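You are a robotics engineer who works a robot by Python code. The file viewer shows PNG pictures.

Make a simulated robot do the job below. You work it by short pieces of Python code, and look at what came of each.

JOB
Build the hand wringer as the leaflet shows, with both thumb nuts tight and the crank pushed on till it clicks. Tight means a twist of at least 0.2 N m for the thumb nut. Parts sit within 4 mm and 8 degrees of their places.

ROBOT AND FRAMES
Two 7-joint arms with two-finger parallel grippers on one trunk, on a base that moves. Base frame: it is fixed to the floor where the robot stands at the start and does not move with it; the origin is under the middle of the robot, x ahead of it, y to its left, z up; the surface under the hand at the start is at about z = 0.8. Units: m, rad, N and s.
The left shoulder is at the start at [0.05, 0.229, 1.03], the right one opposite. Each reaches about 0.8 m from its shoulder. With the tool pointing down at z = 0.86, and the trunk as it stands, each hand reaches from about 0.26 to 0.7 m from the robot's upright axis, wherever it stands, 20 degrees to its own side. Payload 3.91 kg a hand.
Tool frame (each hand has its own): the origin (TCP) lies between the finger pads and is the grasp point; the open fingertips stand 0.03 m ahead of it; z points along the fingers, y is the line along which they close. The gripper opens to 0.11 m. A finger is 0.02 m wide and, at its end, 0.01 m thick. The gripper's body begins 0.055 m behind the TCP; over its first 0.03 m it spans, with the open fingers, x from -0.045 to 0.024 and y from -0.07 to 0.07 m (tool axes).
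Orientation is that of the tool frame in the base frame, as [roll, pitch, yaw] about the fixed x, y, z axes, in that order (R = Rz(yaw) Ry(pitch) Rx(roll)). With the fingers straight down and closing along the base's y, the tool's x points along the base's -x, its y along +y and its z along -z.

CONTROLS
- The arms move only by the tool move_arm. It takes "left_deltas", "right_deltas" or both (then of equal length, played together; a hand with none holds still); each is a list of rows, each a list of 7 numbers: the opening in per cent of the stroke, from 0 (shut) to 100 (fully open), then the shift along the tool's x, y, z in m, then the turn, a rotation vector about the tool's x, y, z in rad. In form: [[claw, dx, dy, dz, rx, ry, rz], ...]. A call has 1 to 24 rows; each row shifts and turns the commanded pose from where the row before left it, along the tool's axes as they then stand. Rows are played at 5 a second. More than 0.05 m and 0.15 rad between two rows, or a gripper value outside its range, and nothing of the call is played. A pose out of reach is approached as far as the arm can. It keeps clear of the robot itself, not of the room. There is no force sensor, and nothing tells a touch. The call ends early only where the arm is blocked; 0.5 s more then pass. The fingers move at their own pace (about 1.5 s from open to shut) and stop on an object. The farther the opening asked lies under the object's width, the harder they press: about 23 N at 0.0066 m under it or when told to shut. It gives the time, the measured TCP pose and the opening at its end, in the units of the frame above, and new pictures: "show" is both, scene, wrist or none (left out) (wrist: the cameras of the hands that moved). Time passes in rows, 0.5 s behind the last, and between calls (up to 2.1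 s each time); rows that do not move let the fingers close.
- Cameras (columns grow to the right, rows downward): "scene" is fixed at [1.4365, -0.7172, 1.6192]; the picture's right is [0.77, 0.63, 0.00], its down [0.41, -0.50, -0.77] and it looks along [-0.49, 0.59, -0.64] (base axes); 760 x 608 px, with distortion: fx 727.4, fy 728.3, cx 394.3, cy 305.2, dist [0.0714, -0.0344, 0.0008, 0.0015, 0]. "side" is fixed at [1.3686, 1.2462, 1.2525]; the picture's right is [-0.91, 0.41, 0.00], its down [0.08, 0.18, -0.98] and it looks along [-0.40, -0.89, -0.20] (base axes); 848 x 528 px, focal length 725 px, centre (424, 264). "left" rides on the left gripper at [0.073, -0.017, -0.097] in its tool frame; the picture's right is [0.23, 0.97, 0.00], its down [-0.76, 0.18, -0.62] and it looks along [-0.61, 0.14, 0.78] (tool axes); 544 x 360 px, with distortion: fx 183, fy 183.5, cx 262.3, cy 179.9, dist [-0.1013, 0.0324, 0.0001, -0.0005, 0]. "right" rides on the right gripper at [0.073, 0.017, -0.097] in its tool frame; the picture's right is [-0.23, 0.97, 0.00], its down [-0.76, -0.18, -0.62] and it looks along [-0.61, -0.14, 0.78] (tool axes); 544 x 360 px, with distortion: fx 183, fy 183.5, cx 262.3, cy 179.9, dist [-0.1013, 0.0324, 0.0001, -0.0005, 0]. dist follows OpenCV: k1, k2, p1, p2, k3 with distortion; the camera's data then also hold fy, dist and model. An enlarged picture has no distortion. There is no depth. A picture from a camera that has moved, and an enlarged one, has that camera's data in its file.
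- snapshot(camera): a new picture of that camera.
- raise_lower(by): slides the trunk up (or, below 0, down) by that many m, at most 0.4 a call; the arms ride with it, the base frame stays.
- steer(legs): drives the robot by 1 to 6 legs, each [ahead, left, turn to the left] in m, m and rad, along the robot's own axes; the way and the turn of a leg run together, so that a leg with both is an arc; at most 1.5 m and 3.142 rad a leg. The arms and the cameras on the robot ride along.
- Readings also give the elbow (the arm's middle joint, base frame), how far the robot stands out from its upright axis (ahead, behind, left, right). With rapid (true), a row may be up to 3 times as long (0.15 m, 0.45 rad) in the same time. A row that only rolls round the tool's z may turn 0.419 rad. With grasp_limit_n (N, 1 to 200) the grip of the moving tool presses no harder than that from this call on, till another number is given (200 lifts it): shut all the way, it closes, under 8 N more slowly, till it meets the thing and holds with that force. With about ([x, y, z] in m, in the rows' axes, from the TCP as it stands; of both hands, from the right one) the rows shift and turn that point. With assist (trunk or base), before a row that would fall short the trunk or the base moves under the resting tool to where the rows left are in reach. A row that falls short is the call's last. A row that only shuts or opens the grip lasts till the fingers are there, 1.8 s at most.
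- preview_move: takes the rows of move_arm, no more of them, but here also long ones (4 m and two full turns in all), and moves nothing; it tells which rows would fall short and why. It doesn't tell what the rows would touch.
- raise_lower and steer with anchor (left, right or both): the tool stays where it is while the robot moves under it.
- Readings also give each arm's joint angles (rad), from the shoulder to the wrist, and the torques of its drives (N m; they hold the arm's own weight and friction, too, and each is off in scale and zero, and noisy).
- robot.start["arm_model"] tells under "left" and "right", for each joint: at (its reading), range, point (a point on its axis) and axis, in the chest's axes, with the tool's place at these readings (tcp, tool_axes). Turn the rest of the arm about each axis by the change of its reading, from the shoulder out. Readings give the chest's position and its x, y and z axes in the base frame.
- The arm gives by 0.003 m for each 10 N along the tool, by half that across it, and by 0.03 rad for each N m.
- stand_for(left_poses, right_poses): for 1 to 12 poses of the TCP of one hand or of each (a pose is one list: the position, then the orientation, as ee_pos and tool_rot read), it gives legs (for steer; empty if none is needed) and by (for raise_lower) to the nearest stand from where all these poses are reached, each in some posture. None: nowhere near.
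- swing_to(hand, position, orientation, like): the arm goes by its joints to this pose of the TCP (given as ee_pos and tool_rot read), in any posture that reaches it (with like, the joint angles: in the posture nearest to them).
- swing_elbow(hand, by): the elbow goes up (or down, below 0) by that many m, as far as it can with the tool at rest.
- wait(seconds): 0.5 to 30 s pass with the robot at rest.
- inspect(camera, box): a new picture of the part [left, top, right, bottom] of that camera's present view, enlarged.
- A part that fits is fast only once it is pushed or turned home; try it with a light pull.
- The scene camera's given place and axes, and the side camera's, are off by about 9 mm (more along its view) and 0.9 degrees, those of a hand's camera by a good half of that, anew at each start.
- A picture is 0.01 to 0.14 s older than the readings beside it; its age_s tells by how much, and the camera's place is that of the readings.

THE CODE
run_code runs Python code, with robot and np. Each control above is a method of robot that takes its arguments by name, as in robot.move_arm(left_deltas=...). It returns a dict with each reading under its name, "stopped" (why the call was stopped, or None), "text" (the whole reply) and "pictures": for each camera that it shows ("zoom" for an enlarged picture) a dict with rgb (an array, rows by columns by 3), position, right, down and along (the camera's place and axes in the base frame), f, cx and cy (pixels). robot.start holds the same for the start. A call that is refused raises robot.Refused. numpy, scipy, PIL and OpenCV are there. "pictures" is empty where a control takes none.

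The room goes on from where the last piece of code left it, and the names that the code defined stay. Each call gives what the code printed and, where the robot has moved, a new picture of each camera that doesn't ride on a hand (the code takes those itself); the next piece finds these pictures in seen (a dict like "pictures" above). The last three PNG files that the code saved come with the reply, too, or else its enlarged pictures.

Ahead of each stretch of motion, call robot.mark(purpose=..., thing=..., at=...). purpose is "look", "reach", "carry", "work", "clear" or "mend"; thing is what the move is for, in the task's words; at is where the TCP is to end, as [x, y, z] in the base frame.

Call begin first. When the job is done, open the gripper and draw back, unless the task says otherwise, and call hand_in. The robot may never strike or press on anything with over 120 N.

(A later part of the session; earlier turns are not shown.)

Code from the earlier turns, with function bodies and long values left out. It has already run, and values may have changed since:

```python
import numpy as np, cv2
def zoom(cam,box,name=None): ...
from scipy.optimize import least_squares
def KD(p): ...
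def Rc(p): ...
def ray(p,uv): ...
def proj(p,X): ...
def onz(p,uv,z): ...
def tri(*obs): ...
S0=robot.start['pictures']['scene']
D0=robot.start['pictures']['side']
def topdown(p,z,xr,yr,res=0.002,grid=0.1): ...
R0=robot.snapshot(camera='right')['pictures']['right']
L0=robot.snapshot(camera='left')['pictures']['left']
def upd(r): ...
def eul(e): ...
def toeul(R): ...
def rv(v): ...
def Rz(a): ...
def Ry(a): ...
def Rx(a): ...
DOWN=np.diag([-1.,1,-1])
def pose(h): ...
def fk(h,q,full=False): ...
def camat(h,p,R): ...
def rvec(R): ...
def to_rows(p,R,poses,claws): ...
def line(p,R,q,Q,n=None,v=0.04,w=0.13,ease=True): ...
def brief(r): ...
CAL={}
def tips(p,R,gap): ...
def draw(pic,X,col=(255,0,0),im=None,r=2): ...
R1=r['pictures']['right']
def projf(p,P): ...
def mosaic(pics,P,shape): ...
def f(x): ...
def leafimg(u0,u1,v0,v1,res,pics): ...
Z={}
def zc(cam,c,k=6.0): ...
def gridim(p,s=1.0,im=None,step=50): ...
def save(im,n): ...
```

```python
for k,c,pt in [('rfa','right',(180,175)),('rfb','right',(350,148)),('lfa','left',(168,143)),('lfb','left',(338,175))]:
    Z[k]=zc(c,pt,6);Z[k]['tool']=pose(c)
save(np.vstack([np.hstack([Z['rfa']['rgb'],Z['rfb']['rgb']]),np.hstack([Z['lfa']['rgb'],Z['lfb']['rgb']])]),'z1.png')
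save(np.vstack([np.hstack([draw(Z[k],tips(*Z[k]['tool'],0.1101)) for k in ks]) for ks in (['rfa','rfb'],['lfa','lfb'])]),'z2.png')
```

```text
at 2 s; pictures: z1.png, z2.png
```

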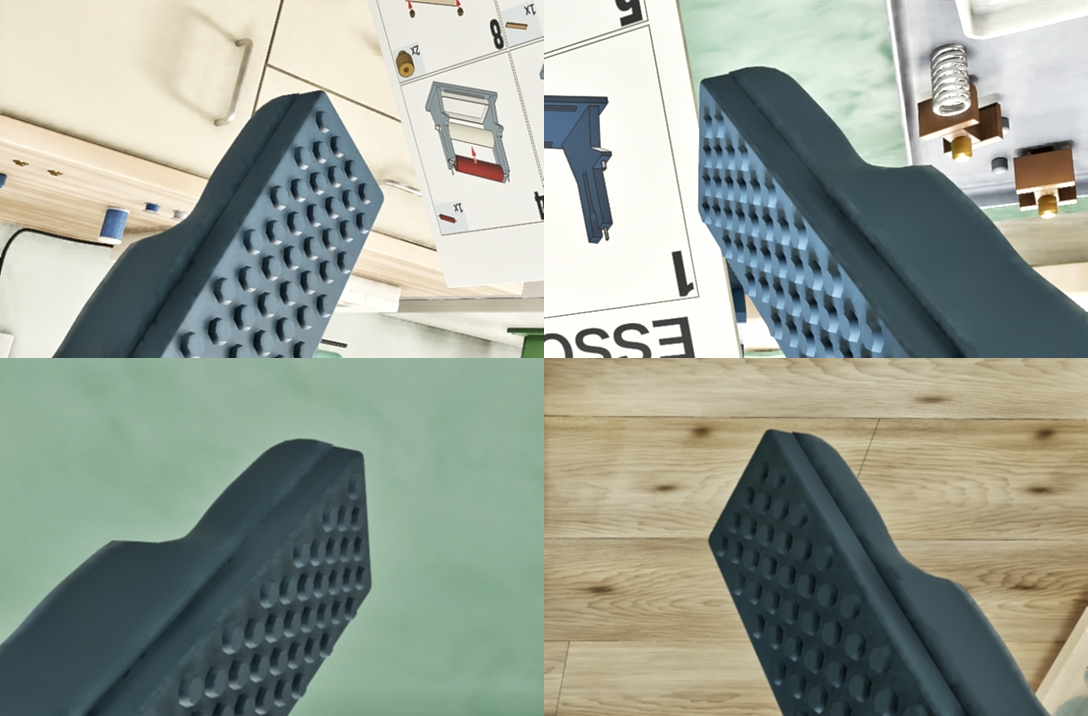

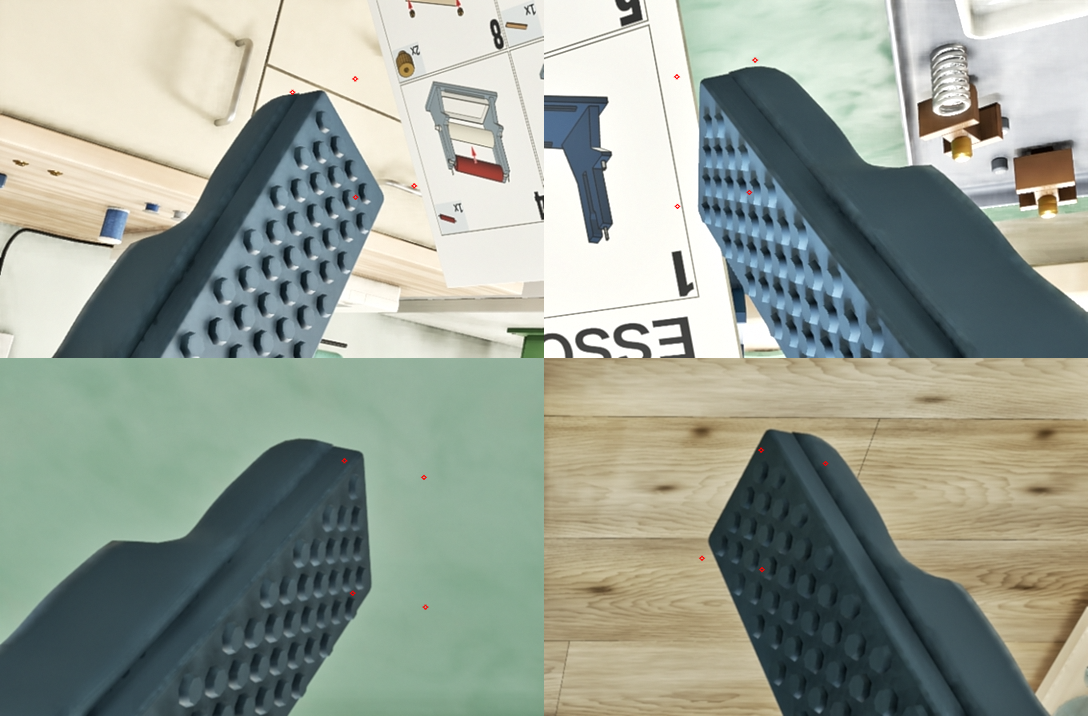

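```python
def orth(M):
    U,_,Vt=np.linalg.svd(np.array(M,float));return U@Vt
NOM={'right':(np.array([0.073,0.017,-0.097]),orth([[-0.2265,0.974,0],[-0.7615,-0.177,-0.6234],[-0.607,-0.141,0.782]])),
     'left':(np.array([0.073,-0.017,-0.097]),orth([[0.2265,0.974,0],[-0.7615,0.177,-0.6234],[-0.607,0.141,0.782]])),
     'scene':(np.array(S0['position']),Rc(S0)),'side':(np.array(D0['position']),Rc(D0))}
def toolest(h,reading,campic,q=None,chest=None):
    p,R=reading;Rt=Rc(campic).T@NOM[h][1];pt=np.array(campic['position'])-Rt@NOM[h][0]
    return (p+pt)/2,R@rv(rvec(R.T@Rt)/2)
SH={}  # shot -> (hand,p,R)
SH['r0']=('right',*toolest('right',CAL['s_r0'][1],R0));SH['l0']=('left',*toolest('left',CAL['s_l0'][1],L0));SH['r1']=('right',*toolest('right',CAL['s_r1'][1],R1))
for k in CAL: Z[k]=CAL[k][0]
Z['R0']=R0;Z['L0']=L0;Z['S0']=S0;Z['D0']=D0;Z['R1']=R1
PC={} # picture -> (cam, shot)
for k in Z:
    PC[k]=('scene',None) if k[0] in 'sS' else ('side',None) if k[0] in 'dD' else ('left','l0') if k[0] in 'lL' else ('right','r0' if k=='R0' else 'r1')
OBS=[] # (pic, name, uv, sigma)
def ob(pic,d,s=1.0,sig=1.5,off=(0,0)):
    for n,uv in d.items(): OBS.append((pic,n,(np.array(uv,float)-np.array(off)+0.5)/s-0.5,sig))
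G=0.1101
ob('s_r0',{('r0','b1'):(261,224),('r0','b2'):(326,197),('r0','b4'):(539,110),('r0',1,1,G):(539,388),('r0',-1,1,G):(583,407)})
ob('s_l0',{('l0','b1'):(309,243),('l0','b2'):(357,224),('l0','b4'):(514,160),('l0',1,1,G):(478,413),('l0',-1,1,G):(520,428)})
ob('d_r0',{('r0','b3'):(379,152),('r0','b4'):(417,156),('r0',-1,-1,G):(268,421),('r0',1,-1,G):(315,418)})
ob('d_l0',{('l0','b1'):(197,101),('l0','b3'):(402,131),('l0','b4'):(465,140),('l0',-1,-1,G):(180,429),('l0',1,-1,G):(234,424)})
ob('s_r1',{('r1','b1'):(169,94),('r1','b2'):(258,92),('r1','b3'):(464,88),('r1','b4'):(547,85),('r1',1,1,G):(628,481)})
ob('d_r1',{('r1','b3'):(415,119),('r1','b4'):(437,136),('r1',-1,-1,G):(197,287),('r1',1,-1,G):(235,313)})
ob('rfa',{('r1',1,-1,G):(323,90),('r1',-1,-1,G):(385,197)},sig=2)
ob('rfb',{('r1',1,1,G):(700,80),('r1',-1,1,G):(700,217)},off=(544,0),sig=2)
ob('lfa',{('l0',1,-1,G):(363,451),('l0',-1,-1,G):(372,585)},off=(0,358),sig=2)
ob('lfb',{('l0',1,1,G):(768,428),('l0',-1,1,G):(708,541)},off=(544,358),sig=2)
ob('s1',{'studL':(343,42),'pinL':(188,399),'pegA':(661,295),'sprA':(86,249),'barR_near':(144,97),'studLb':(341,143),'redR':(473,149),'creamR':(690,286)})
ob('s2',{'studR':(445,137),'pinR':(203,336),'studRb':(459,247)})
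ob('d1',{'studR':(256,45),'studL':(506,125),'pinL':(639,488),'studLb':(510,204),'studRb':(259,113)})
ob('d2',{'pinL':(597,46),'pegB':(721,483)})
ob('d3',{'nut2':(71,227),'nut1':(630,242),'sprB':(286,122),'ghL':(516,171),'bhL':(145,370),'gL_far':(500,199),'gL_near':(602,169),'barL_near':(204,381),'hend':(378,387),'hubback':(348,240)})
ob('s4',{'nut1':(242,159),'nut2':(434,403),'sprB':(230,284),'ghL':(70,252),'bhL':(685,313),'gL_far':(148,247),'gL_near':(38,214),'barL_near':(682,284),'hend':(610,224),'hubback':(317,290)})
ob('s5',{'ghR':(288,309),'gR_near':(199,316),'gR_far':(323,360)})
ob('d4',{'pegA':(195,226),'pegB':(405,139),'sprA':(529,135),'barR_near':(741,248)})
ob('d5',{'ghR':(406,241),'gR_far':(332,241),'gR_near':(430,221)})
ob('r1a',{'ghR':(578,78),'gR_far':(513,154),'gR_near':(514,36),'sprA':(435,556),'barR_near':(699,428),'bhR':(732,491),'pegB':(449,620),'pegA':(560,693)},s=2)
ob('l0a',{'ghL':(373,267),'gL_near':(428,184),'gL_far':(470,344),'nut1':(745,386)},s=2)
ob('l0b',{'ghR':(272,362),'gR_near':(135,282)},s=2)
ob('R0',{'ghR':(554,340),'ghL':(782,261),'nut1':(849,259)},s=2,sig=0.7)
def normobs(pic,uv):
    K,D=KD(Z[pic]);return cv2.undistortPointsIter(np.array([[uv]],float),K,D,None,None,(3,100,1e-10))[0,0]
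COR={c:np.zeros(6) for c in NOM};SHC={};PT={};GP=np.array([-0.02,0.022,0.045,-0.065,0.0095,0.0015,0.03])
def shotpose(s,shc=None):
    h,p,R=SH[s];c=(SHC if shc is None else shc).get(s,np.zeros(6));return p+c[:3],rv(c[3:])@R
def campose(cam,s,cor=None,shc=None):
    c=(COR if cor is None else cor)[cam];p,M=NOM[cam];p=p+M.T@c[:3];M=rv(c[3:])@M
    if s is None: return p,M
    tp,tR=shotpose(s,shc);return tp+tR@p,M@tR.T
def cp(k):
    d=dict(Z[k]);p,M=campose(*PC[k]);d.update(position=p,right=M[0],down=M[1],along=M[2]);return d
def toolpt(n,gp):
    if isinstance(n[1],str):
        i=int(n[1][1]);return np.array([gp[0],[-gp[2],-gp[1],gp[1],gp[2]][i-1],gp[3]])
    return np.array([n[1]*gp[4],n[2]*(n[3]/2+gp[5]),gp[6]])
EXTRA=[]
def BA(verbose=True):
    global GP
    cnt={}
    for pic,n,uv,sg in OBS:
        if isinstance(n,str): cnt.setdefault(n,{})[PC[pic]]=(pic,uv)
    names=[n for n in cnt if len(cnt[n])>=2]
    for n in names:
        if n not in PT: PT[n]=tri(*[(cp(pic),uv) for pic,uv in cnt[n].values()])[0]
    ob_=[(pic,n,normobs(pic,uv),Z[pic]['f']/sg) for pic,n,uv,sg in OBS if not isinstance(n,str) or n in names]
    shots=sorted({PC[o[0]][1] for o in ob_ if PC[o[0]][1]}|{o[1][0] for o in ob_ if not isinstance(o[1],str)})
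    cams=list(NOM)
    x0=np.concatenate([COR[c] for c in cams]+[GP]+[SHC.get(s,np.zeros(6)) for s in shots]+[PT[n] for n in names])
    def un(x):
        cor={c:x[6*i:6*i+6] for i,c in enumerate(cams)};gp=x[24:31];k=31
        shc={s:x[k+6*i:k+6*i+6] for i,s in enumerate(shots)};k+=6*len(shots)
        return cor,gp,shc,{n:x[k+3*i:k+3*i+3] for i,n in enumerate(names)}
    def f(x):
        cor,gp,shc,pt=un(x);r=[];cc={};sp={s:shotpose(s,shc) for s in shots}
        for pic,n,nv,w in ob_:
            if PC[pic] not in cc: cc[PC[pic]]=campose(*PC[pic],cor,shc)
            p,M=cc[PC[pic]]
            X=pt[n] if isinstance(n,str) else sp[n[0]][0]+sp[n[0]][1]@toolpt(n,gp)
            Y=M@(X-p);r+=[(Y[0]/Y[2]-nv[0])*w,(Y[1]/Y[2]-nv[1])*w]
        for c in cams:
            s=1 if c in('scene','side') else 0.55
            r+=list(cor[c]/(s*np.array([.006,.006,.01,.011,.011,.011])))
        for s in shots: r+=list(shc[s]/np.array([.0007]*3+[.0012]*3))
        r+=[(gp[6]-0.03)/0.0007,(gp[4]-0.0097)/0.0005]
        for e in EXTRA: r+=list(np.atleast_1d(e(pt)))
        return np.array(r)
    s=least_squares(f,x0,loss='soft_l1',f_scale=2,x_scale=1e-3)
    cor,GP,shc,pt=un(s.x);COR.update(cor);SHC.update(shc);PT.update(pt)
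    rr=s.fun[:2*len(ob_)].reshape(-1,2)
    print('rms',np.sqrt((rr**2).mean()),'worst',[(ob_[i][0],ob_[i][1],rr[i].round(1).tolist()) for i in np.argsort(-np.abs(rr).max(1))[:5]])
    if verbose:
        for c in cams: print(c,COR[c])
        print('gp',GP)
        for s_ in shots: print(s_,SHC[s_])
        for n in names: print(n,PT[n])
BA()
```

```text
rms 8.219894638442323 worst [('d2', 'pegB', [98.2, -25.2]), ('d4', 'pegB', [-41.5, 32.9]), ('rfb', ('r1', -1, 1, 0.1101), [-0.8, -1.8]), ('R0', 'nut1', [1.0, 1.3]), ('l0a', 'gL_near', [-0.3, 1.1])]
right [ 0.002  -0.0021  0.0047  0.0025 -0.0062  0.0031]
left [ 0.0027 -0.0007  0.008   0.0057 -0.0019 -0.0117]
scene [ 0.0016  0.0006 -0.0154 -0.012   0.0111 -0.0074]
side [0.0018 0.     0.0078 0.0054 0.0019 0.0025]
gp [-0.0235  0.0252  0.0461 -0.0646  0.0097  0.0009  0.0298]
l0 [-0.0003  0.0001 -0.      0.0002 -0.0003 -0.0003]
r0 [ 0.0002 -0.0004  0.0001  0.0002 -0.0001 -0.0001]
r1 [ 0.0001  0.0004 -0.     -0.0004  0.0002 -0.0001]
studL [ 1.0588 -0.1747  1.0688]
pinL [ 1.0195 -0.1736  0.9436]
pegA [1.0319 0.0131 0.8461]
sprA [ 0.8977 -0.0612  0.8384]
barR_near [0.8549 0.0176 0.817 ]
studLb [ 1.0591 -0.1746  1.0422]
studR [ 1.0942 -0.4459  1.0692]
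studRb [ 1.0949 -0.4469  1.0427]
pegB [ 0.9678 -0.0439  0.8335]
nut2 [0.7777 0.2027 0.8198]
nut1 [0.6375 0.2784 0.8196]
sprB [0.7006 0.1939 0.8382]
ghL [0.6238 0.2024 0.8149]
bhL [0.8091 0.2995 0.8165]
gL_far [0.6424 0.2213 0.8147]
gL_near [0.5997 0.2132 0.8151]
barL_near [0.7988 0.3129 0.8166]
hend [0.7566 0.3312 0.8146]
hubback [0.7045 0.2353 0.8158]
ghR [ 0.6753 -0.0633  0.8157]
gR_near [ 0.6564 -0.0819  0.8155]
gR_far [ 0.6997 -0.0734  0.8155]
at 2 s; pictures: none, as the robot has not moved
```

```python
OBS[:]=[(p,'pegA' if (p,n)==('d2','pegB') else n,uv,s) for p,n,uv,s in OBS]
EXTRA[:]=[lambda P:(np.array([P[k][2] for k in['ghR','gL_far','gL_near','gR_far','gR_near']])-P['ghL'][2])/0.0004,
 lambda P:(P['studL'][2]-P['studR'][2])/0.0003,lambda P:(P['pegA'][2]-P['pegB'][2])/0.0005,lambda P:(P['nut1'][2]-P['nut2'][2])/0.0003,lambda P:(P['sprA'][2]-P['sprB'][2])/0.0005,
 lambda P:(np.array([P[k][2] for k in['barR_near','barL_near']])-P['bhL'][2])/0.0004]
BA()
# frame model: local x depth, y along, z up
names=['x0','y0','yaw','L','t','sd','zs','zt','po','wi','wn','z1','z2','z3','zb','bw','pd','zp','za','ad']
x0=[1.077,-0.31,-0.017,0.135,0.012,0.02,1.069,1.042,0.034,0.011,0.007,1.0,0.99,0.92,0.81,0.06,0.06,0.944,0.928,0.08]
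FO=[('s1',(343,42),'(-sd,L,zs)'),('s1',(341,143),'(-sd,L,zt)'),('s2',(445,137),'(sd,-L,zs)'),('s2',(459,247),'(sd,-L,zt)'),
('d1',(256,45),'(sd,-L,zs)'),('d1',(506,125),'(-sd,L,zs)'),('s1',(188,399),'(-pd,L,zp)'),('s2',(203,336),'(-pd,-L,zp)'),('d2',(597,46),'(-pd,L,zp)'),
('s1',(262,141),'(-po,L-t,zt)'),('s1',(321,95),'(-po,L+t,zt)'),('s1',(529,286),'(po,L-t,zt)'),('s1',(587,236),'(po,L+t,zt)'),
('s1',(259,270),'(-po,L-t,z1)'),('s1',(340,315),'(-wi,L-t,z1)'),('s1',(397,267),'(-wi,L+t,z1)'),('s1',(359,352),'(-wn,L-t,z2)'),('s1',(414,306),'(-wn,L+t,z2)'),('s1',(435,370),'(wi,L-t,z1)'),('s1',(520,417),'(po,L-t,z1)'),
('s1',(251,574),'(-po,L-t,z3)'),('s1',(101,446),'(-ad,L-t,za)'),('s1',(154,401),'(-ad,L+t,za)'),
('s2',(191,106),'(-po,-L-t,zt)'),('s2',(277,37),'(-po,-L+t,zt)'),('s2',(472,326),'(po,-L-t,zt)'),('s2',(559,251),'(po,-L+t,zt)'),
('s2',(218,242),'(-po,-L-t,z1)'),('s2',(301,305),'(-wi,-L-t,z1)'),('s2',(384,236),'(-wi,-L+t,z1)'),('s2',(492,459),'(po,-L-t,z1)'),('s2',(574,384),'(po,-L+t,z1)'),('s2',(114,377),'(-ad,-L-t,za)'),('s2',(191,313),'(-ad,-L+t,za)'),
('s3',(113,221),'(-bw,L-t,zb)'),('s3',(554,508),'(bw,L-t,zb)'),('s3',(603,456),'(bw,L+t,zb)'),('s3',(467,147),'(po,L-t,z3)'),('s3',(520,96),'(po,L+t,z3)'),('s3',(366,85),'(wn,L-t,z3)'),('s3',(317,54),'(-wn,L-t,z3)'),
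('d1',(352,329),'(po,L+t,z1)'),('d1',(419,326),'(wi,L+t,z1)'),('d1',(437,346),'(wn,L+t,z2)'),('d1',(494,319),'(-wi,L+t,z1)'),('d1',(560,315),'(-po,L+t,z1)'),('d1',(235,212),'(po,-L+t,z1)'),('d1',(292,209),'(wi,-L+t,z1)'),('d1',(247,450),'(po,-L+t,z3)'),('d1',(319,445),'(wn,-L+t,z3)'),
('d2',(324,164),'(po,L+t,z3)'),('d2',(527,145),'(-po,L+t,z3)'),('d2',(243,463),'(bw,L+t,zb)'),('d2',(630,418),'(-bw,L+t,zb)'),('d2',(139,265),'(bw,-L+t,zb)'),('d2',(657,98),'(-ad,L+t,za)')]
def fitframe(x0):
    cps={k:cp(k) for k in {o[0] for o in FO}}
    def f(x):
        d=dict(zip(names,x));r=[]
        for k,uv,e in FO:
            X=Rz(d['yaw'])@np.array(eval(e,{},d))+np.array([d['x0'],d['y0'],0]);r+=list(proj(cps[k],X)[0]-uv)
        return np.array(r)
    s=least_squares(f,x0,loss='soft_l1',f_scale=2,x_scale=1e-3);rr=s.fun.reshape(-1,2)
    print('rms',np.sqrt((rr**2).mean()),[(FO[i][0],FO[i][2],rr[i].round(1).tolist()) for i in np.argsort(-np.abs(rr).max(1))[:5]])
    return dict(zip(names,s.x))
FM=fitframe(x0);print({k:round(float(v),4) for k,v in FM.items()})
```

```text
rms 0.3760053233215793 worst [('rfb', ('r1', -1, 1, 0.1101), [-0.8, -1.9]), ('R0', 'nut1', [0.9, 1.3]), ('l0a', 'gL_near', [-0.3, 1.0]), ('d_r0', ('r0', -1, -1, 0.1101), [-0.9, -0.2]), ('d5', 'gR_near', [-0.9, 0.4])]
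right [ 0.0019 -0.0021  0.0045  0.0025 -0.0067  0.0029]
left [ 0.0024 -0.0007  0.0078  0.0058 -0.0032 -0.0122]
scene [ 0.0019  0.0015 -0.0153 -0.0128  0.0111 -0.007 ]
side [ 0.0016 -0.0004  0.0078  0.0059  0.0017  0.0035]
gp [-0.0237  0.0252  0.0461 -0.0646  0.0097  0.001   0.0298]
l0 [-0.0004  0.0001  0.0003  0.0004 -0.0003 -0.0004]
r0 [ 0.0002 -0.0004 -0.      0.0003 -0.0001 -0.0001]
r1 [ 0.0002  0.0003 -0.0002 -0.0002  0.0002 -0.0001]
studL [ 1.0589 -0.1743  1.0683]
pinL [ 1.0195 -0.1732  0.9431]
pegA [1.0319 0.0136 0.8458]
sprA [ 0.8977 -0.0607  0.8382]
barR_near [0.8549 0.0181 0.8168]
studLb [ 1.0591 -0.1742  1.0417]
studR [ 1.0943 -0.4455  1.0683]
studRb [ 1.095  -0.4465  1.0418]
nut2 [0.7777 0.2031 0.8198]
nut1 [0.6375 0.2788 0.8198]
sprB [0.7005 0.1943 0.8383]
ghL [0.6238 0.2028 0.8152]
bhL [0.8091 0.3    0.8167]
gL_far [0.6424 0.2217 0.815 ]
gL_near [0.5997 0.2135 0.8152]
barL_near [0.7988 0.3133 0.8167]
hend [0.7566 0.3316 0.8147]
hubback [0.7045 0.2357 0.8159]
ghR [ 0.6752 -0.063   0.8154]
gR_near [ 0.6564 -0.0815  0.8152]
gR_far [ 0.6997 -0.073   0.8152]
pegB [ 0.945  -0.0481  0.8457]
rms 0.967383487490847 [('s2', '(-po,-L-t,z1)', [-0.5, -2.9]), ('d2', '(-ad,L+t,za)', [-0.1, 2.6]), ('d1', '(po,-L+t,z1)', [-1.5, 2.3]), ('d1', '(wi,-L+t,z1)', [-0.8, 2.2]), ('d2', '(bw,-L+t,zb)', [-2.1, 1.1])]
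{'x0': 1.0768, 'y0': -0.3101, 'yaw': -0.0236, 'L': 0.1354, 't': 0.0096, 'sd': 0.021, 'zs': 1.0685, 'zt': 1.0412, 'po': 0.0339, 'wi': 0.0124, 'wn': 0.0068, 'z1': 1.0052, 'z2': 0.9978, 'z3': 0.9131, 'zb': 0.814, 'bw': 0.0647, 'pd': 0.0604, 'zp': 0.9433, 'za': 0.9247, 'ad': 0.0781}
at 2 s; pictures: none, as the robot has not moved
```

```python
S,D,r0,l0,r1=cp('S0'),cp('D0'),cp('R0'),cp('L0'),cp('R1')
print('NL corner',tri((S,(323,182)),(D,(705,364)),(l0,(250,87))))
print('NR corner',tri((r0,(57,181)),(r1,(151.5,90.5))),onz(r0,(57,181),0.8),onz(r1,(151.5,90.5),0.8))
print('FL corner',onz(D,(386,474),0.8))
print('FR corner',onz(D,(178,299),0.8),onz(S,(0,585),0.8),onz(S,(35,608),0.8))
print('leaf top L',tri((S,(228,206)),(D,(453,197)),(r1,(332,182))))
print('leaf top R',tri((S,(17,403)),(D,(338,184)),(r1,(207,193))))
print('leaf bot L',tri((r0,(193,121.5)),(D,(495,301)),(r1,(305,11.5))))
print('table2 corner',onz(D,(333,404),0.85),tri((S,(628,268)),(D,(333,404))))
print('leg foot',onz(l0,(252,56),0.0))
print('kneeR',tri((S,(105,320)),(D,(615,440))))
z=zoom('left',[0,30,280,130],'z1.png')
z=zoom('right',[140,0,320,110],'z2.png')
z=zoom('side',[200,400,720,528],'z3.png')
```

```text
NL corner (array([0.3729, 0.3013, 0.7964]), [0.0002, 0.0005, 0.0005])
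NR corner (array([ 0.5803, -0.684 ,  0.8018]), [0.0001, 0.0001]) [ 0.5812 -0.6873  0.8   ] [ 0.5814 -0.6863  0.8   ]
FL corner [1.06   0.4525 0.8   ]
FR corner [ 1.2061 -0.558   0.8   ] [ 0.7566 -0.6609  0.8   ] [ 0.8173 -0.6499  0.8   ]
leaf top L (array([ 0.6578, -0.1759,  1.0647]), [0.0063, 0.0025, 0.0067])
leaf top R (array([ 0.7912, -0.5692,  1.0636]), [0.0018, 0.002, 0.0027])
leaf bot L (array([ 0.5178, -0.2173,  0.8037]), [0.0011, 0.0013, 0.0009])
table2 corner [1.0888 0.3248 0.85  ] (array([1.0916, 0.3388, 0.8568]), [0.0015, 0.0015])
leg foot [0.3834 0.2773 0.    ]
kneeR (array([ 0.13  , -0.1584,  0.4676]), [0.0795, 0.0795])
at 2 s; pictures: z1.png, z2.png, z3.png
```

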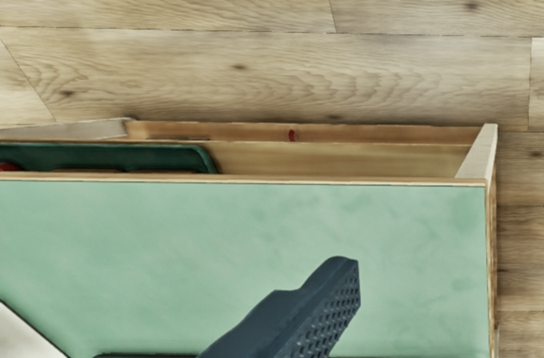

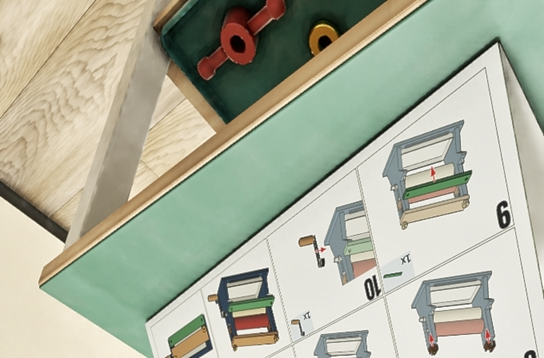

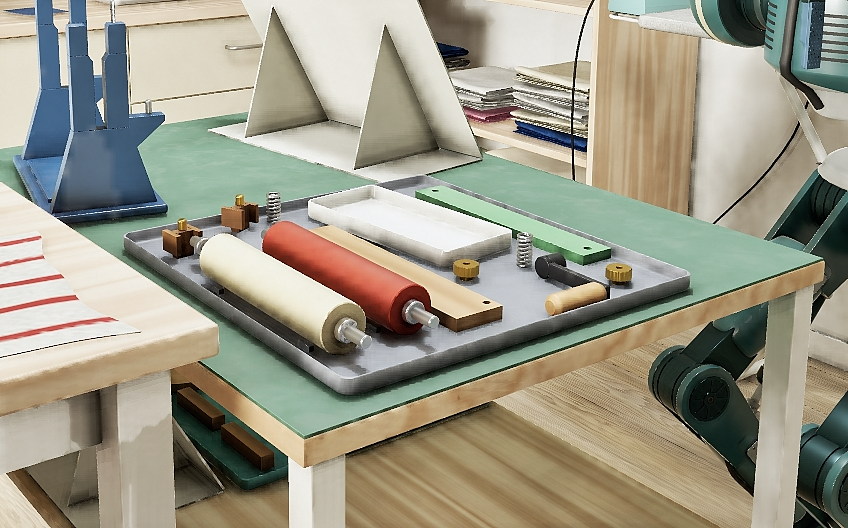

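```python
TN=np.array([0.372,0.301]);TA=np.arctan2(0.209,0.987);TU=np.array([np.cos(TA),np.sin(TA)]);TV=np.array([-np.sin(TA),np.cos(TA)])
def uv_(p): d=np.array(p[:2])-TN;return np.array([d@TU,d@TV])
def xy_(u,v): return TN+u*TU+v*TV
def FP(a,b,z): return Rz(FM['yaw'])@np.array([a,b,z])+np.array([FM['x0'],FM['y0'],0])
def P6(p,R): return [*map(float,p),*map(float,toeul(R))]
for nm,kw in {'studL':dict(right_poses=[P6(FP(-0.021,0.135,1.07),DOWN)]),'studR':dict(right_poses=[P6(FP(0.021,-0.135,1.07),DOWN)]),
  'centre':dict(right_poses=[P6(FP(0,0,0.93),DOWN)]),'centreL':dict(left_poses=[P6(FP(0,0,0.93),DOWN)]),'cream':dict(left_poses=[P6([1.0,0.22,0.83],DOWN)]),'block':dict(right_poses=[P6([1.03,0.014,0.83],DOWN)]),
  'farback':dict(right_poses=[P6([1.4,-0.1,0.95],DOWN)])}.items():
    r=robot.stand_for(**kw);print(nm,{k:v for k,v in r.items() if k!='pictures'})
```

```text
studL {'stopped': None, 'text': 'legs: None\nby: None', 'legs': None, 'by': None}
studR {'stopped': None, 'text': 'legs: [[0.825, -0.975, 0.0], [0.0, 0.0, 1.571]]\nby: 0.2', 'legs': [[0.825, -0.975, 0.0], [0.0, 0.0, 1.571]], 'by': 0.2}
centre {'stopped': None, 'text': 'legs: None\nby: None', 'legs': None, 'by': None}
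centreL {'stopped': None, 'text': 'legs: [[0.825, -0.975, 0.0]]\nby: 0.0', 'legs': [[0.825, -0.975, 0.0]], 'by': 0.0}
cream {'stopped': None, 'text': 'legs: [[0.525, 0.675, 0.0], [0.0, 0.0, -1.571]]\nby: 0.0', 'legs': [[0.525, 0.675, 0.0], [0.0, 0.0, -1.571]], 'by': 0.0}
block {'stopped': None, 'text': 'legs: [[0.975, 0.75, 0.0]]\nby: 0.0', 'legs': [[0.975, 0.75, 0.0]], 'by': 0.0}
farback {'stopped': None, 'text': 'legs: None\nby: None', 'legs': None, 'by': None}
at 2 s; pictures: scene, side
```

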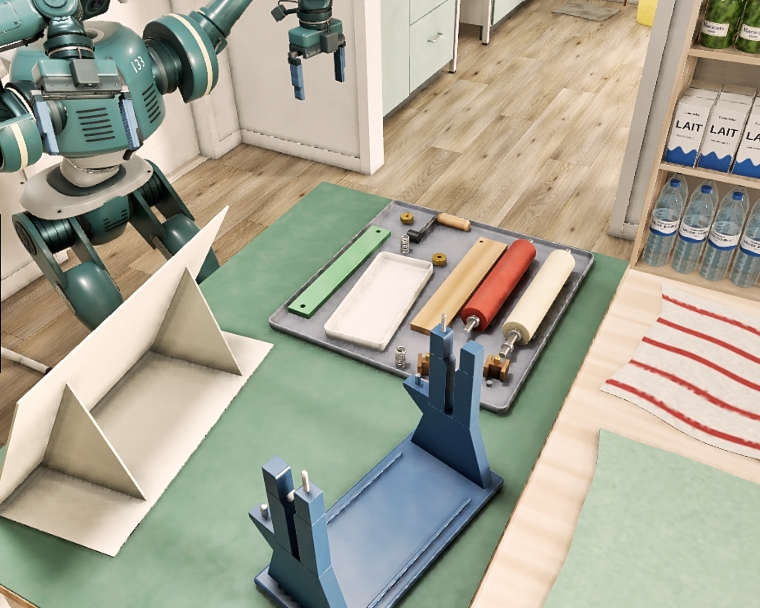

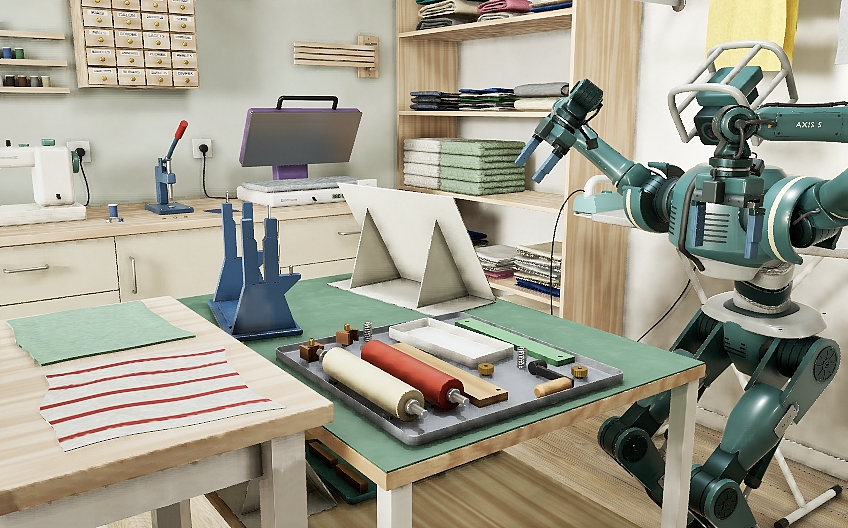

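```python
def ony(p,uv,y):
    o,d=ray(p,uv);return o+d*(y-o[1])/d[1]
for nm,uv,y in [('Rknee c',(633,444),-0.07),('Rknee front',(598,437),-0.14),('Lknee c',(721,502),0.16),('Lknee front',(690,480),0.08),('Lhip',(826,364),0.19),('disc front',(703,309),0.0),('disc back',(826,328),0.0)]:
    print(nm,ony(D,uv,y))
# shelf height: its left edge lies near v=-0.03
def onv(p,uv,v):
    o,d=ray(p,uv);t=(v-(o[:2]-TN)@TV)/(d[:2]@TV);return o+d*t
def onu(p,uv,u):
    o,d=ray(p,uv);t=(u-(o[:2]-TN)@TU)/(d[:2]@TU);return o+d*t
print('shelf front edge',onu(D,(600,508),0.03),onu(l0,(160,70),0.03),onu(l0,(160,60),0.03))
for h,key in(('right','right_poses'),('left','left_poses')):
  for u in (0.25,0.3,0.35,0.4,0.45,0.5,0.55):
    X=[*xy_(u,-0.5),1.0]
    r=robot.stand_for(**{key:[P6(X,DOWN)]});l=r['legs']
    print(h,u,l,r['by'],uv_(l[0][:2]) if l else None)
```

```text
Rknee c [ 0.1994 -0.07    0.4386]
Rknee front [ 0.2525 -0.14    0.4372]
Lknee c [0.139  0.16   0.3879]
Lknee front [0.1551 0.08   0.4058]
Lhip [-0.1137  0.19    0.6888]
disc front [0.0775 0.     0.7911]
disc back [-0.3635  0.      0.6898]
shelf front edge [0.442  0.1152 0.4216] [ 0.4807 -0.0676  0.3132] [ 0.5235 -0.2698 -0.142 ]
right 0.25 [[0.075, 0.0, 0.0], [0.0, 0.0, 0.524]] 0.1 [-0.3529 -0.2329]
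right 0.3 [[0.075, 0.0, 0.0], [0.0, 0.0, 1.047]] 0.1 [-0.3529 -0.2329]
right 0.35 [[0.15, -0.15, 0.0], [0.0, 0.0, 1.047]] 0.0 [-0.3106 -0.3952]
right 0.4 [[0.15, -0.15, 0.0], [0.0, 0.0, 1.047]] 0.1 [-0.3106 -0.3952]
right 0.45 [[0.15, -0.15, 0.0], [0.0, 0.0, 1.047]] 0.1 [-0.3106 -0.3952]
right 0.5 None None None
right 0.55 None None None
left 0.25 [[0.15, -0.15, 0.0], [0.0, 0.0, -0.524]] 0.0 [-0.3106 -0.3952]
left 0.3 [[0.15, -0.15, 0.0], [0.0, 0.0, -0.524]] 0.1 [-0.3106 -0.3952]
left 0.35 [[0.15, -0.15, 0.0], [0.0, 0.0, -1.047]] 0.0 [-0.3106 -0.3952]
left 0.4 [[0.15, -0.15, 0.0], [0.0, 0.0, -1.047]] 0.1 [-0.3106 -0.3952]
left 0.45 [[0.15, -0.15, 0.0], [0.0, 0.0, -1.047]] 0.1 [-0.3106 -0.3952]
left 0.5 None None None
left 0.55 None None None
at 2 s; pictures: scene, side
```

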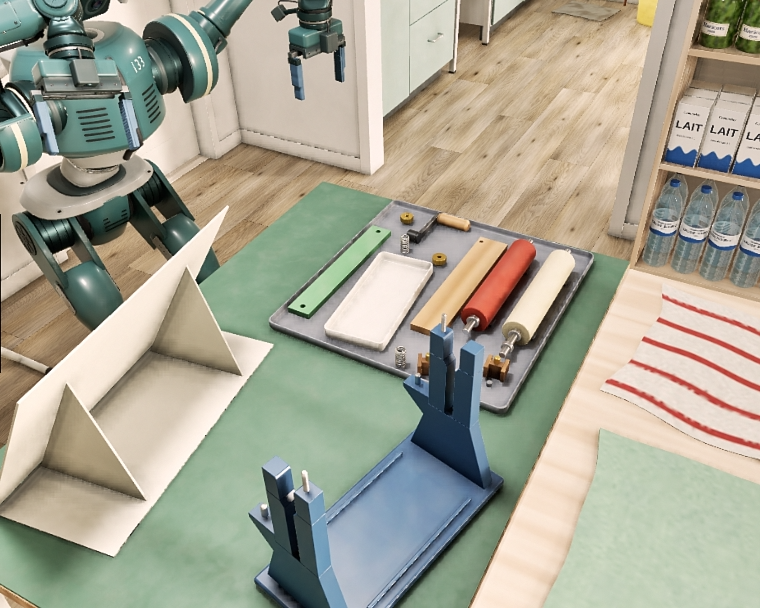

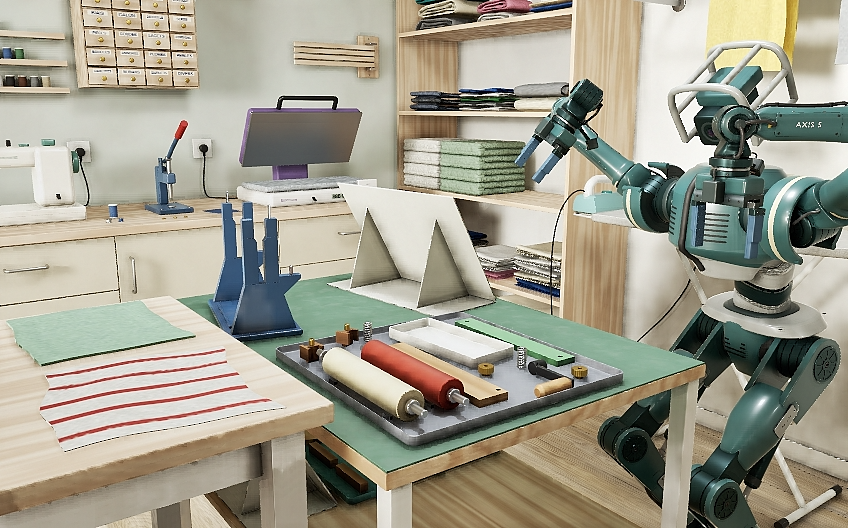

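```python
robot.mark(purpose='reach',thing='drip tray',at=[0.42,-0.223,1.30])
r=brief(robot.raise_lower(by=0.17))
Z['sL1']=zoom('scene',[0,0,300,400],'z1.png');PC['sL1']=('scene',None)
Z['dL1']=zoom('side',[560,150,848,528],'z2.png');PC['dL1']=('side',None)
print(r['chest axes'])
```

```text
stopped: None t 4.5
left [0.3724 0.3157 1.2081] [-3.14, 0.0, -3.14] gap 0.1102 q [-0.246, 2.224, 0.557, 1.888, 2.243, -1.578, 0.585] elb [0.1137, 0.4687, 1.3843]
right [ 0.419  -0.2208  1.2983] [-2.849, 0.58, 3.111] gap 0.1101 q [2.498, 0.757, -1.785, 1.941, -1.449, 1.796, -1.977] elb [0.1966, -0.4293, 1.3842]
base [0.0034, -0.0034, -0.003] chest [-0.001, -0.0007, 1.1963] out [0.455, 0.295, 0.544, 0.492]
[[1.0, 0.0, -0.0001], [0.0, 1.0, 0.0], [0.0001, 0.0, 1.0]]
at 5 s; pictures: scene, side, z1.png, z2.png
```

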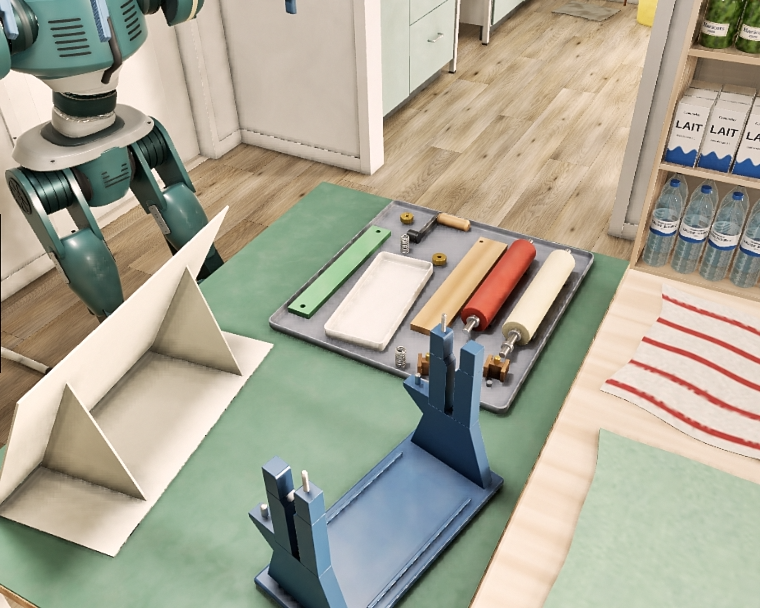

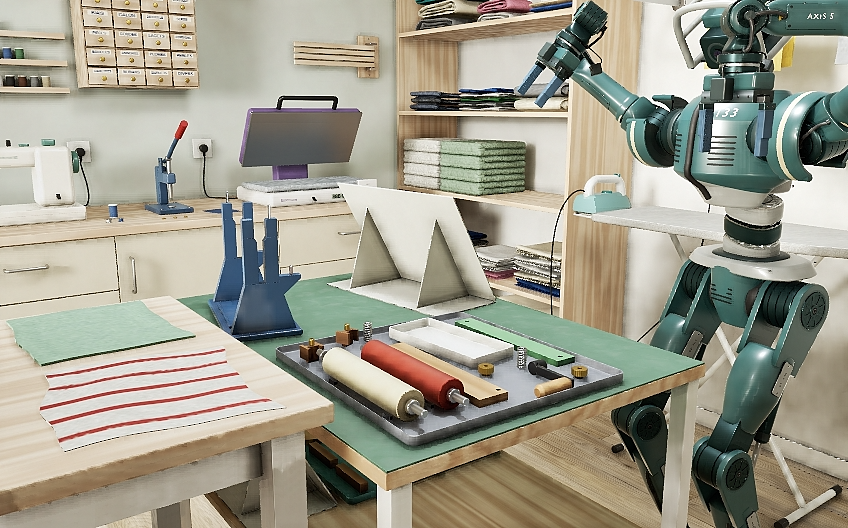

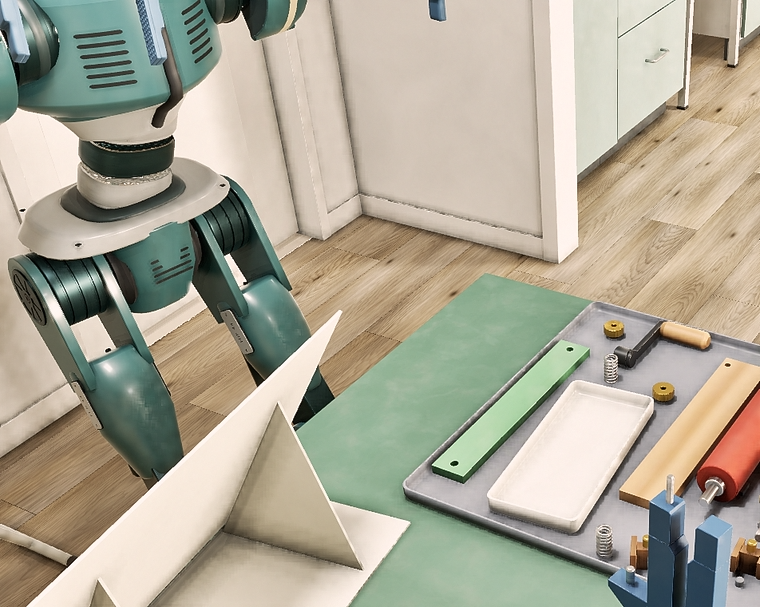

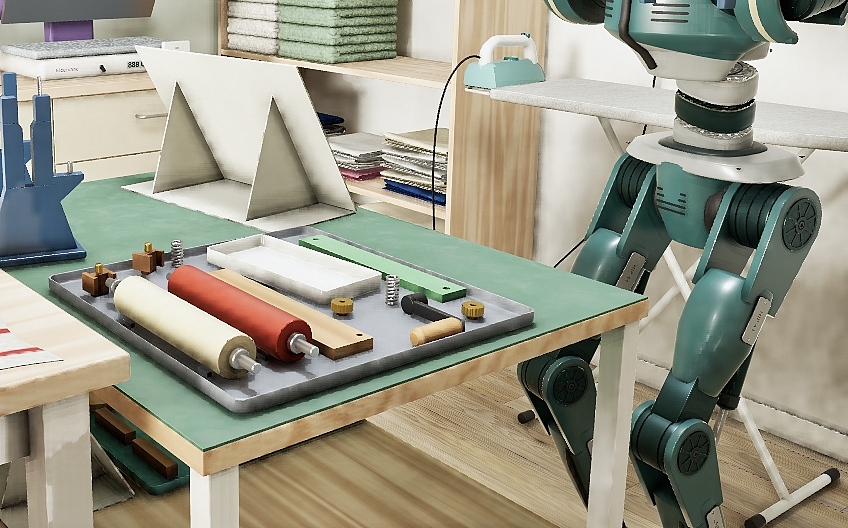

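```python
sL,dL=cp('sL1'),cp('dL1')
def f(x): return np.r_[proj(dL,[x[0],x[1],x[2]])[0]-(798,225),proj(sL,[x[0],-x[1],x[2]])[0]-(28,299)]
s=least_squares(f,[0,0.2,0.75]);print('hip',s.x,s.fun)
def f(x): return np.r_[proj(dL,[x[0],x[1],x[2]])[0]-(757,320),proj(sL,[x[0],-x[1],x[2]])[0]-(86,404)]
s=least_squares(f,[0,0.2,0.6]);print('thigh plate',s.x,s.fun)
for y in(0.15,0.18,0.2,0.22): print(y,ony(dL,(693,450),y),ony(dL,(570,385),-y+0.1))
print('pelvis vent',tri((sL,(172,268)),(dL,(668,203))))
print('chest vent',tri((sL,(108,68)),(dL,(678,18))))
Z['dL2']=zoom('side',[590,370,848,528],'z1.png')
L1=robot.snapshot(camera='left')['pictures']['left'];Rr=robot.snapshot(camera='right')['pictures']['right']
save(np.vstack([gridim(L1,1.5),gridim(Rr,1.5)]),'z2.png')
```

```text
hip [-0.0579  0.183   0.8191] [ 0.7876 -0.7696  0.7374  0.5787]
thigh plate [0.0173 0.1868 0.6719] [ 0.1286 -0.1141  0.1214  0.0945]
0.15 [0.0864 0.15   0.4449] [ 0.1707 -0.05    0.4908]
0.18 [0.1216 0.18   0.4671] [ 0.143  -0.08    0.4731]
0.2 [0.145  0.2    0.4819] [ 0.1245 -0.1     0.4613]
0.22 [0.1685 0.22   0.4967] [ 0.106  -0.12    0.4495]
pelvis vent (array([ 0.026 , -0.003 ,  0.8191]), [0.0007, 0.0007])
chest vent (array([ 0.0312, -0.0152,  1.127 ]), [0.006, 0.006])
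at 5 s; pictures: z1.png, z2.png
```

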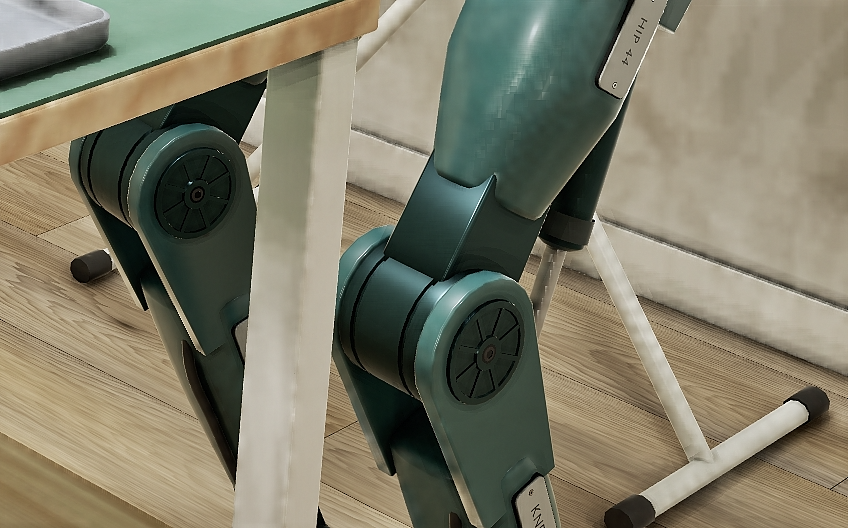

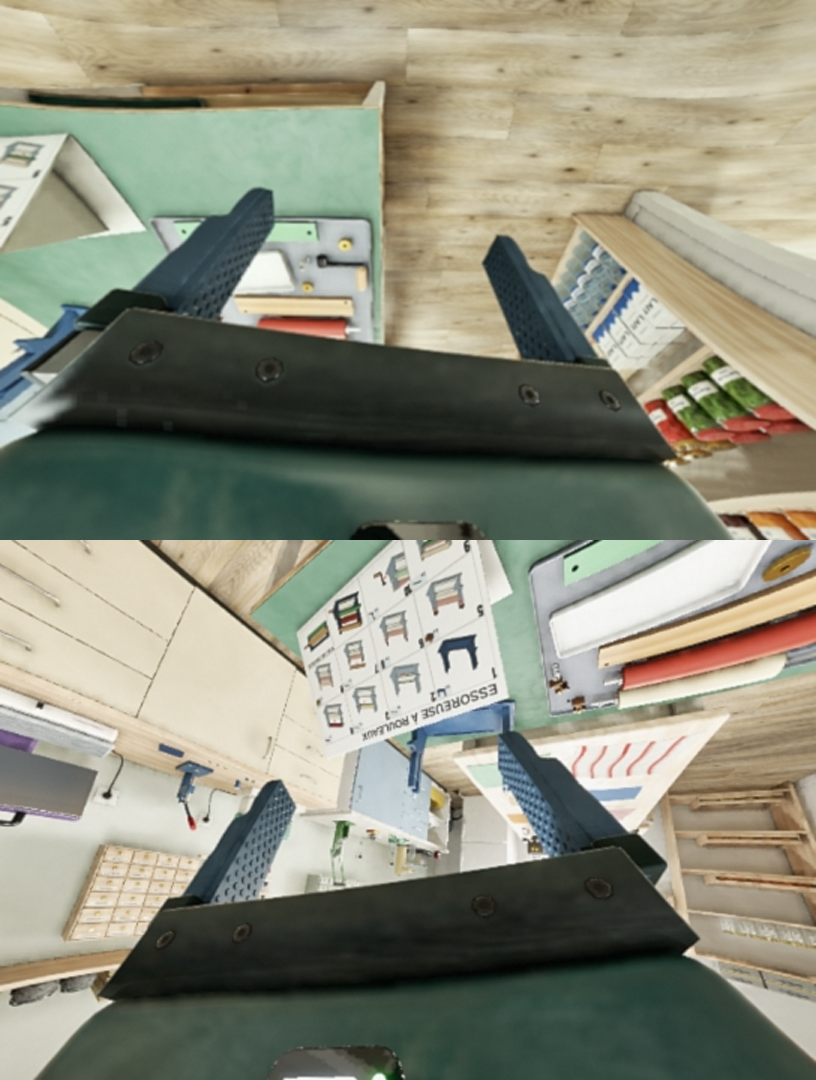

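```python
p,R=pose('right')
def pv(h,ways,start=None,claw=100):
    p,R=pose(h) if start is None else start
    rows=to_rows(p,R,[(np.array(a,float),b) for a,b in ways],[claw]*len(ways))
    return robot.preview_move(**{h+'_deltas':rows})['text']
print(pv('right',[([0.35,-0.3,0.9],DOWN),([0.33,-0.2,0.55],DOWN)]+[([x,-0.15,0.52],DOWN) for x in(0.32,0.28,0.26,0.24,0.22,0.2,0.18,0.16)]))
print(pv('right',[([0.35,-0.45,0.9],DOWN),([0.05,-0.45,0.55],DOWN)]+[([0.0,y,0.52],DOWN) for y in(-0.42,-0.38,-0.36,-0.34,-0.32,-0.3,-0.28,-0.26,-0.24)]))
print(pv('right',[([0.35,-0.45,0.9],DOWN),([0.05,-0.45,0.75],DOWN)]+[([-0.05,y,0.72],DOWN) for y in(-0.42,-0.38,-0.36,-0.34,-0.32,-0.3,-0.28,-0.26,-0.24)]))
```

```text
right hand would fall short: row 5, 6, 7, 8, 9, 10 (row 5: the arm would meet the robot's body; short by 0.005 m and 0.0 rad; no clear posture reaches the last pose from here; it does with the base -0.071 m ahead and 0.071 to the left and the trunk moved by -0.3; with assist the robot looks for a place from which the rows are in reach)
right hand would fall short: row 7, 8, 9, 10, 11 (row 7: joint 5, 7 at its end (1 is at the shoulder); short by 0.005 m and 0.0 rad; no clear posture reaches the last pose from here; it does with the base 0.071 m ahead and 0.071 to the left; with assist the robot looks for a place from which the rows are in reach)
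right hand would fall short: row 3, 4, 5, 6, 7, 8, 9, 10, 11 (row 3: joint 3, 5 at its end (1 is at the shoulder); short by 0.081 m and 0.0 rad; no clear posture reaches the last pose from here; it does with the base 0.1 m ahead and 0.0 to the left; with assist the robot looks for a place from which the rows are in reach)
at 5 s; pictures: scene, side
```

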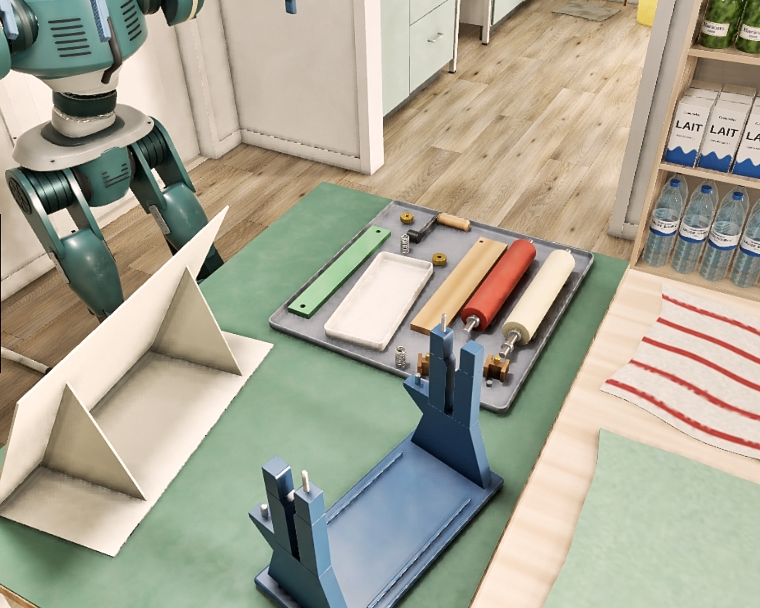

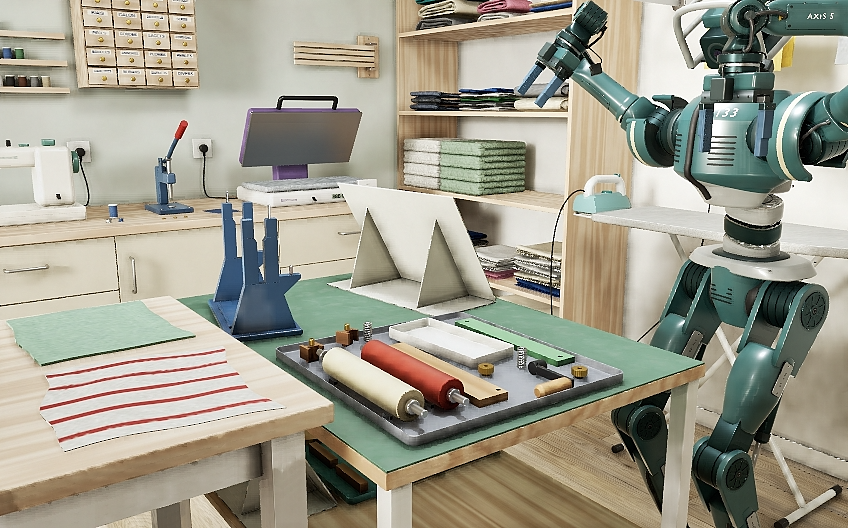

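```python
def shot(key,cam,c,k=6.0,sh=None):
    Z[key]=zc(cam,c,k);PC[key]=(cam,sh);return cp(key)
shot('s6','scene',(378,300),5.2);shot('s7','scene',(540,270));shot('s8','scene',(490,345))
for i,k in enumerate(['s6','s7','s8']): save(Z[k]['rgb'],f'z{i+1}.png')
```

```text
at 5 s; pictures: z1.png, z2.png, z3.png
```

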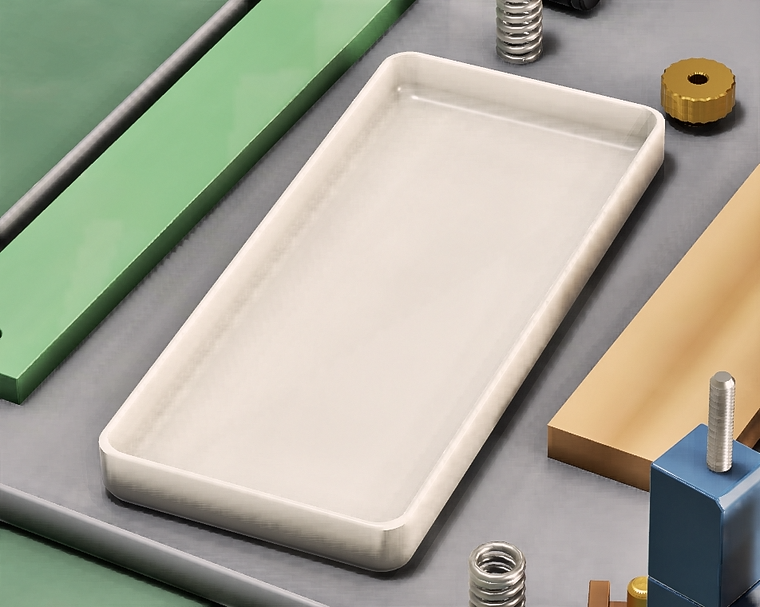

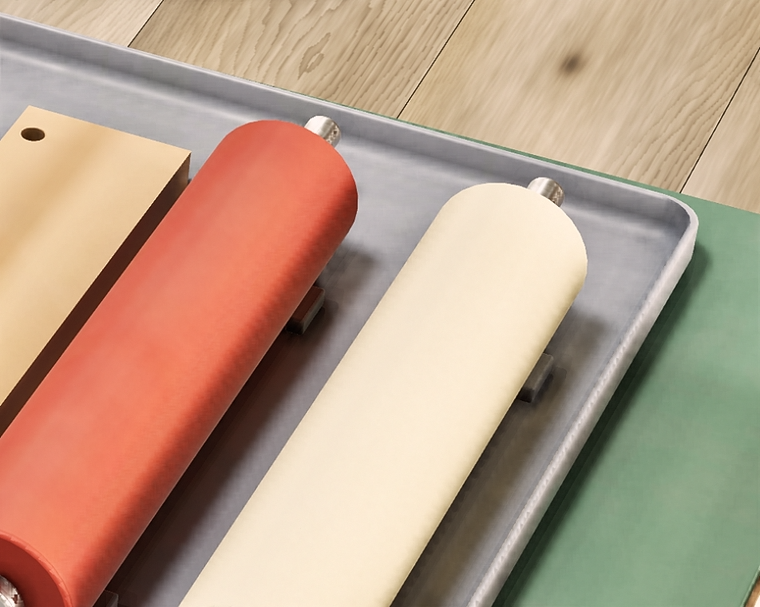

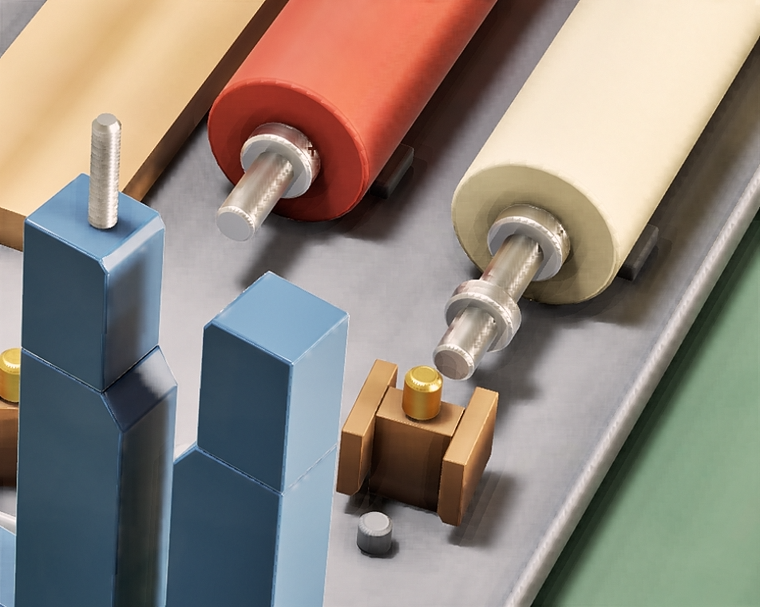

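```python
shot('d6','side',(450,343));shot('d7','side',(435,400));shot('s9','scene',(380,570))
for i,k in enumerate(['d6','d7','s9']): save(Z[k]['rgb'],f'z{i+1}.png')
```

```text
at 5 s; pictures: z1.png, z2.png, z3.png
```

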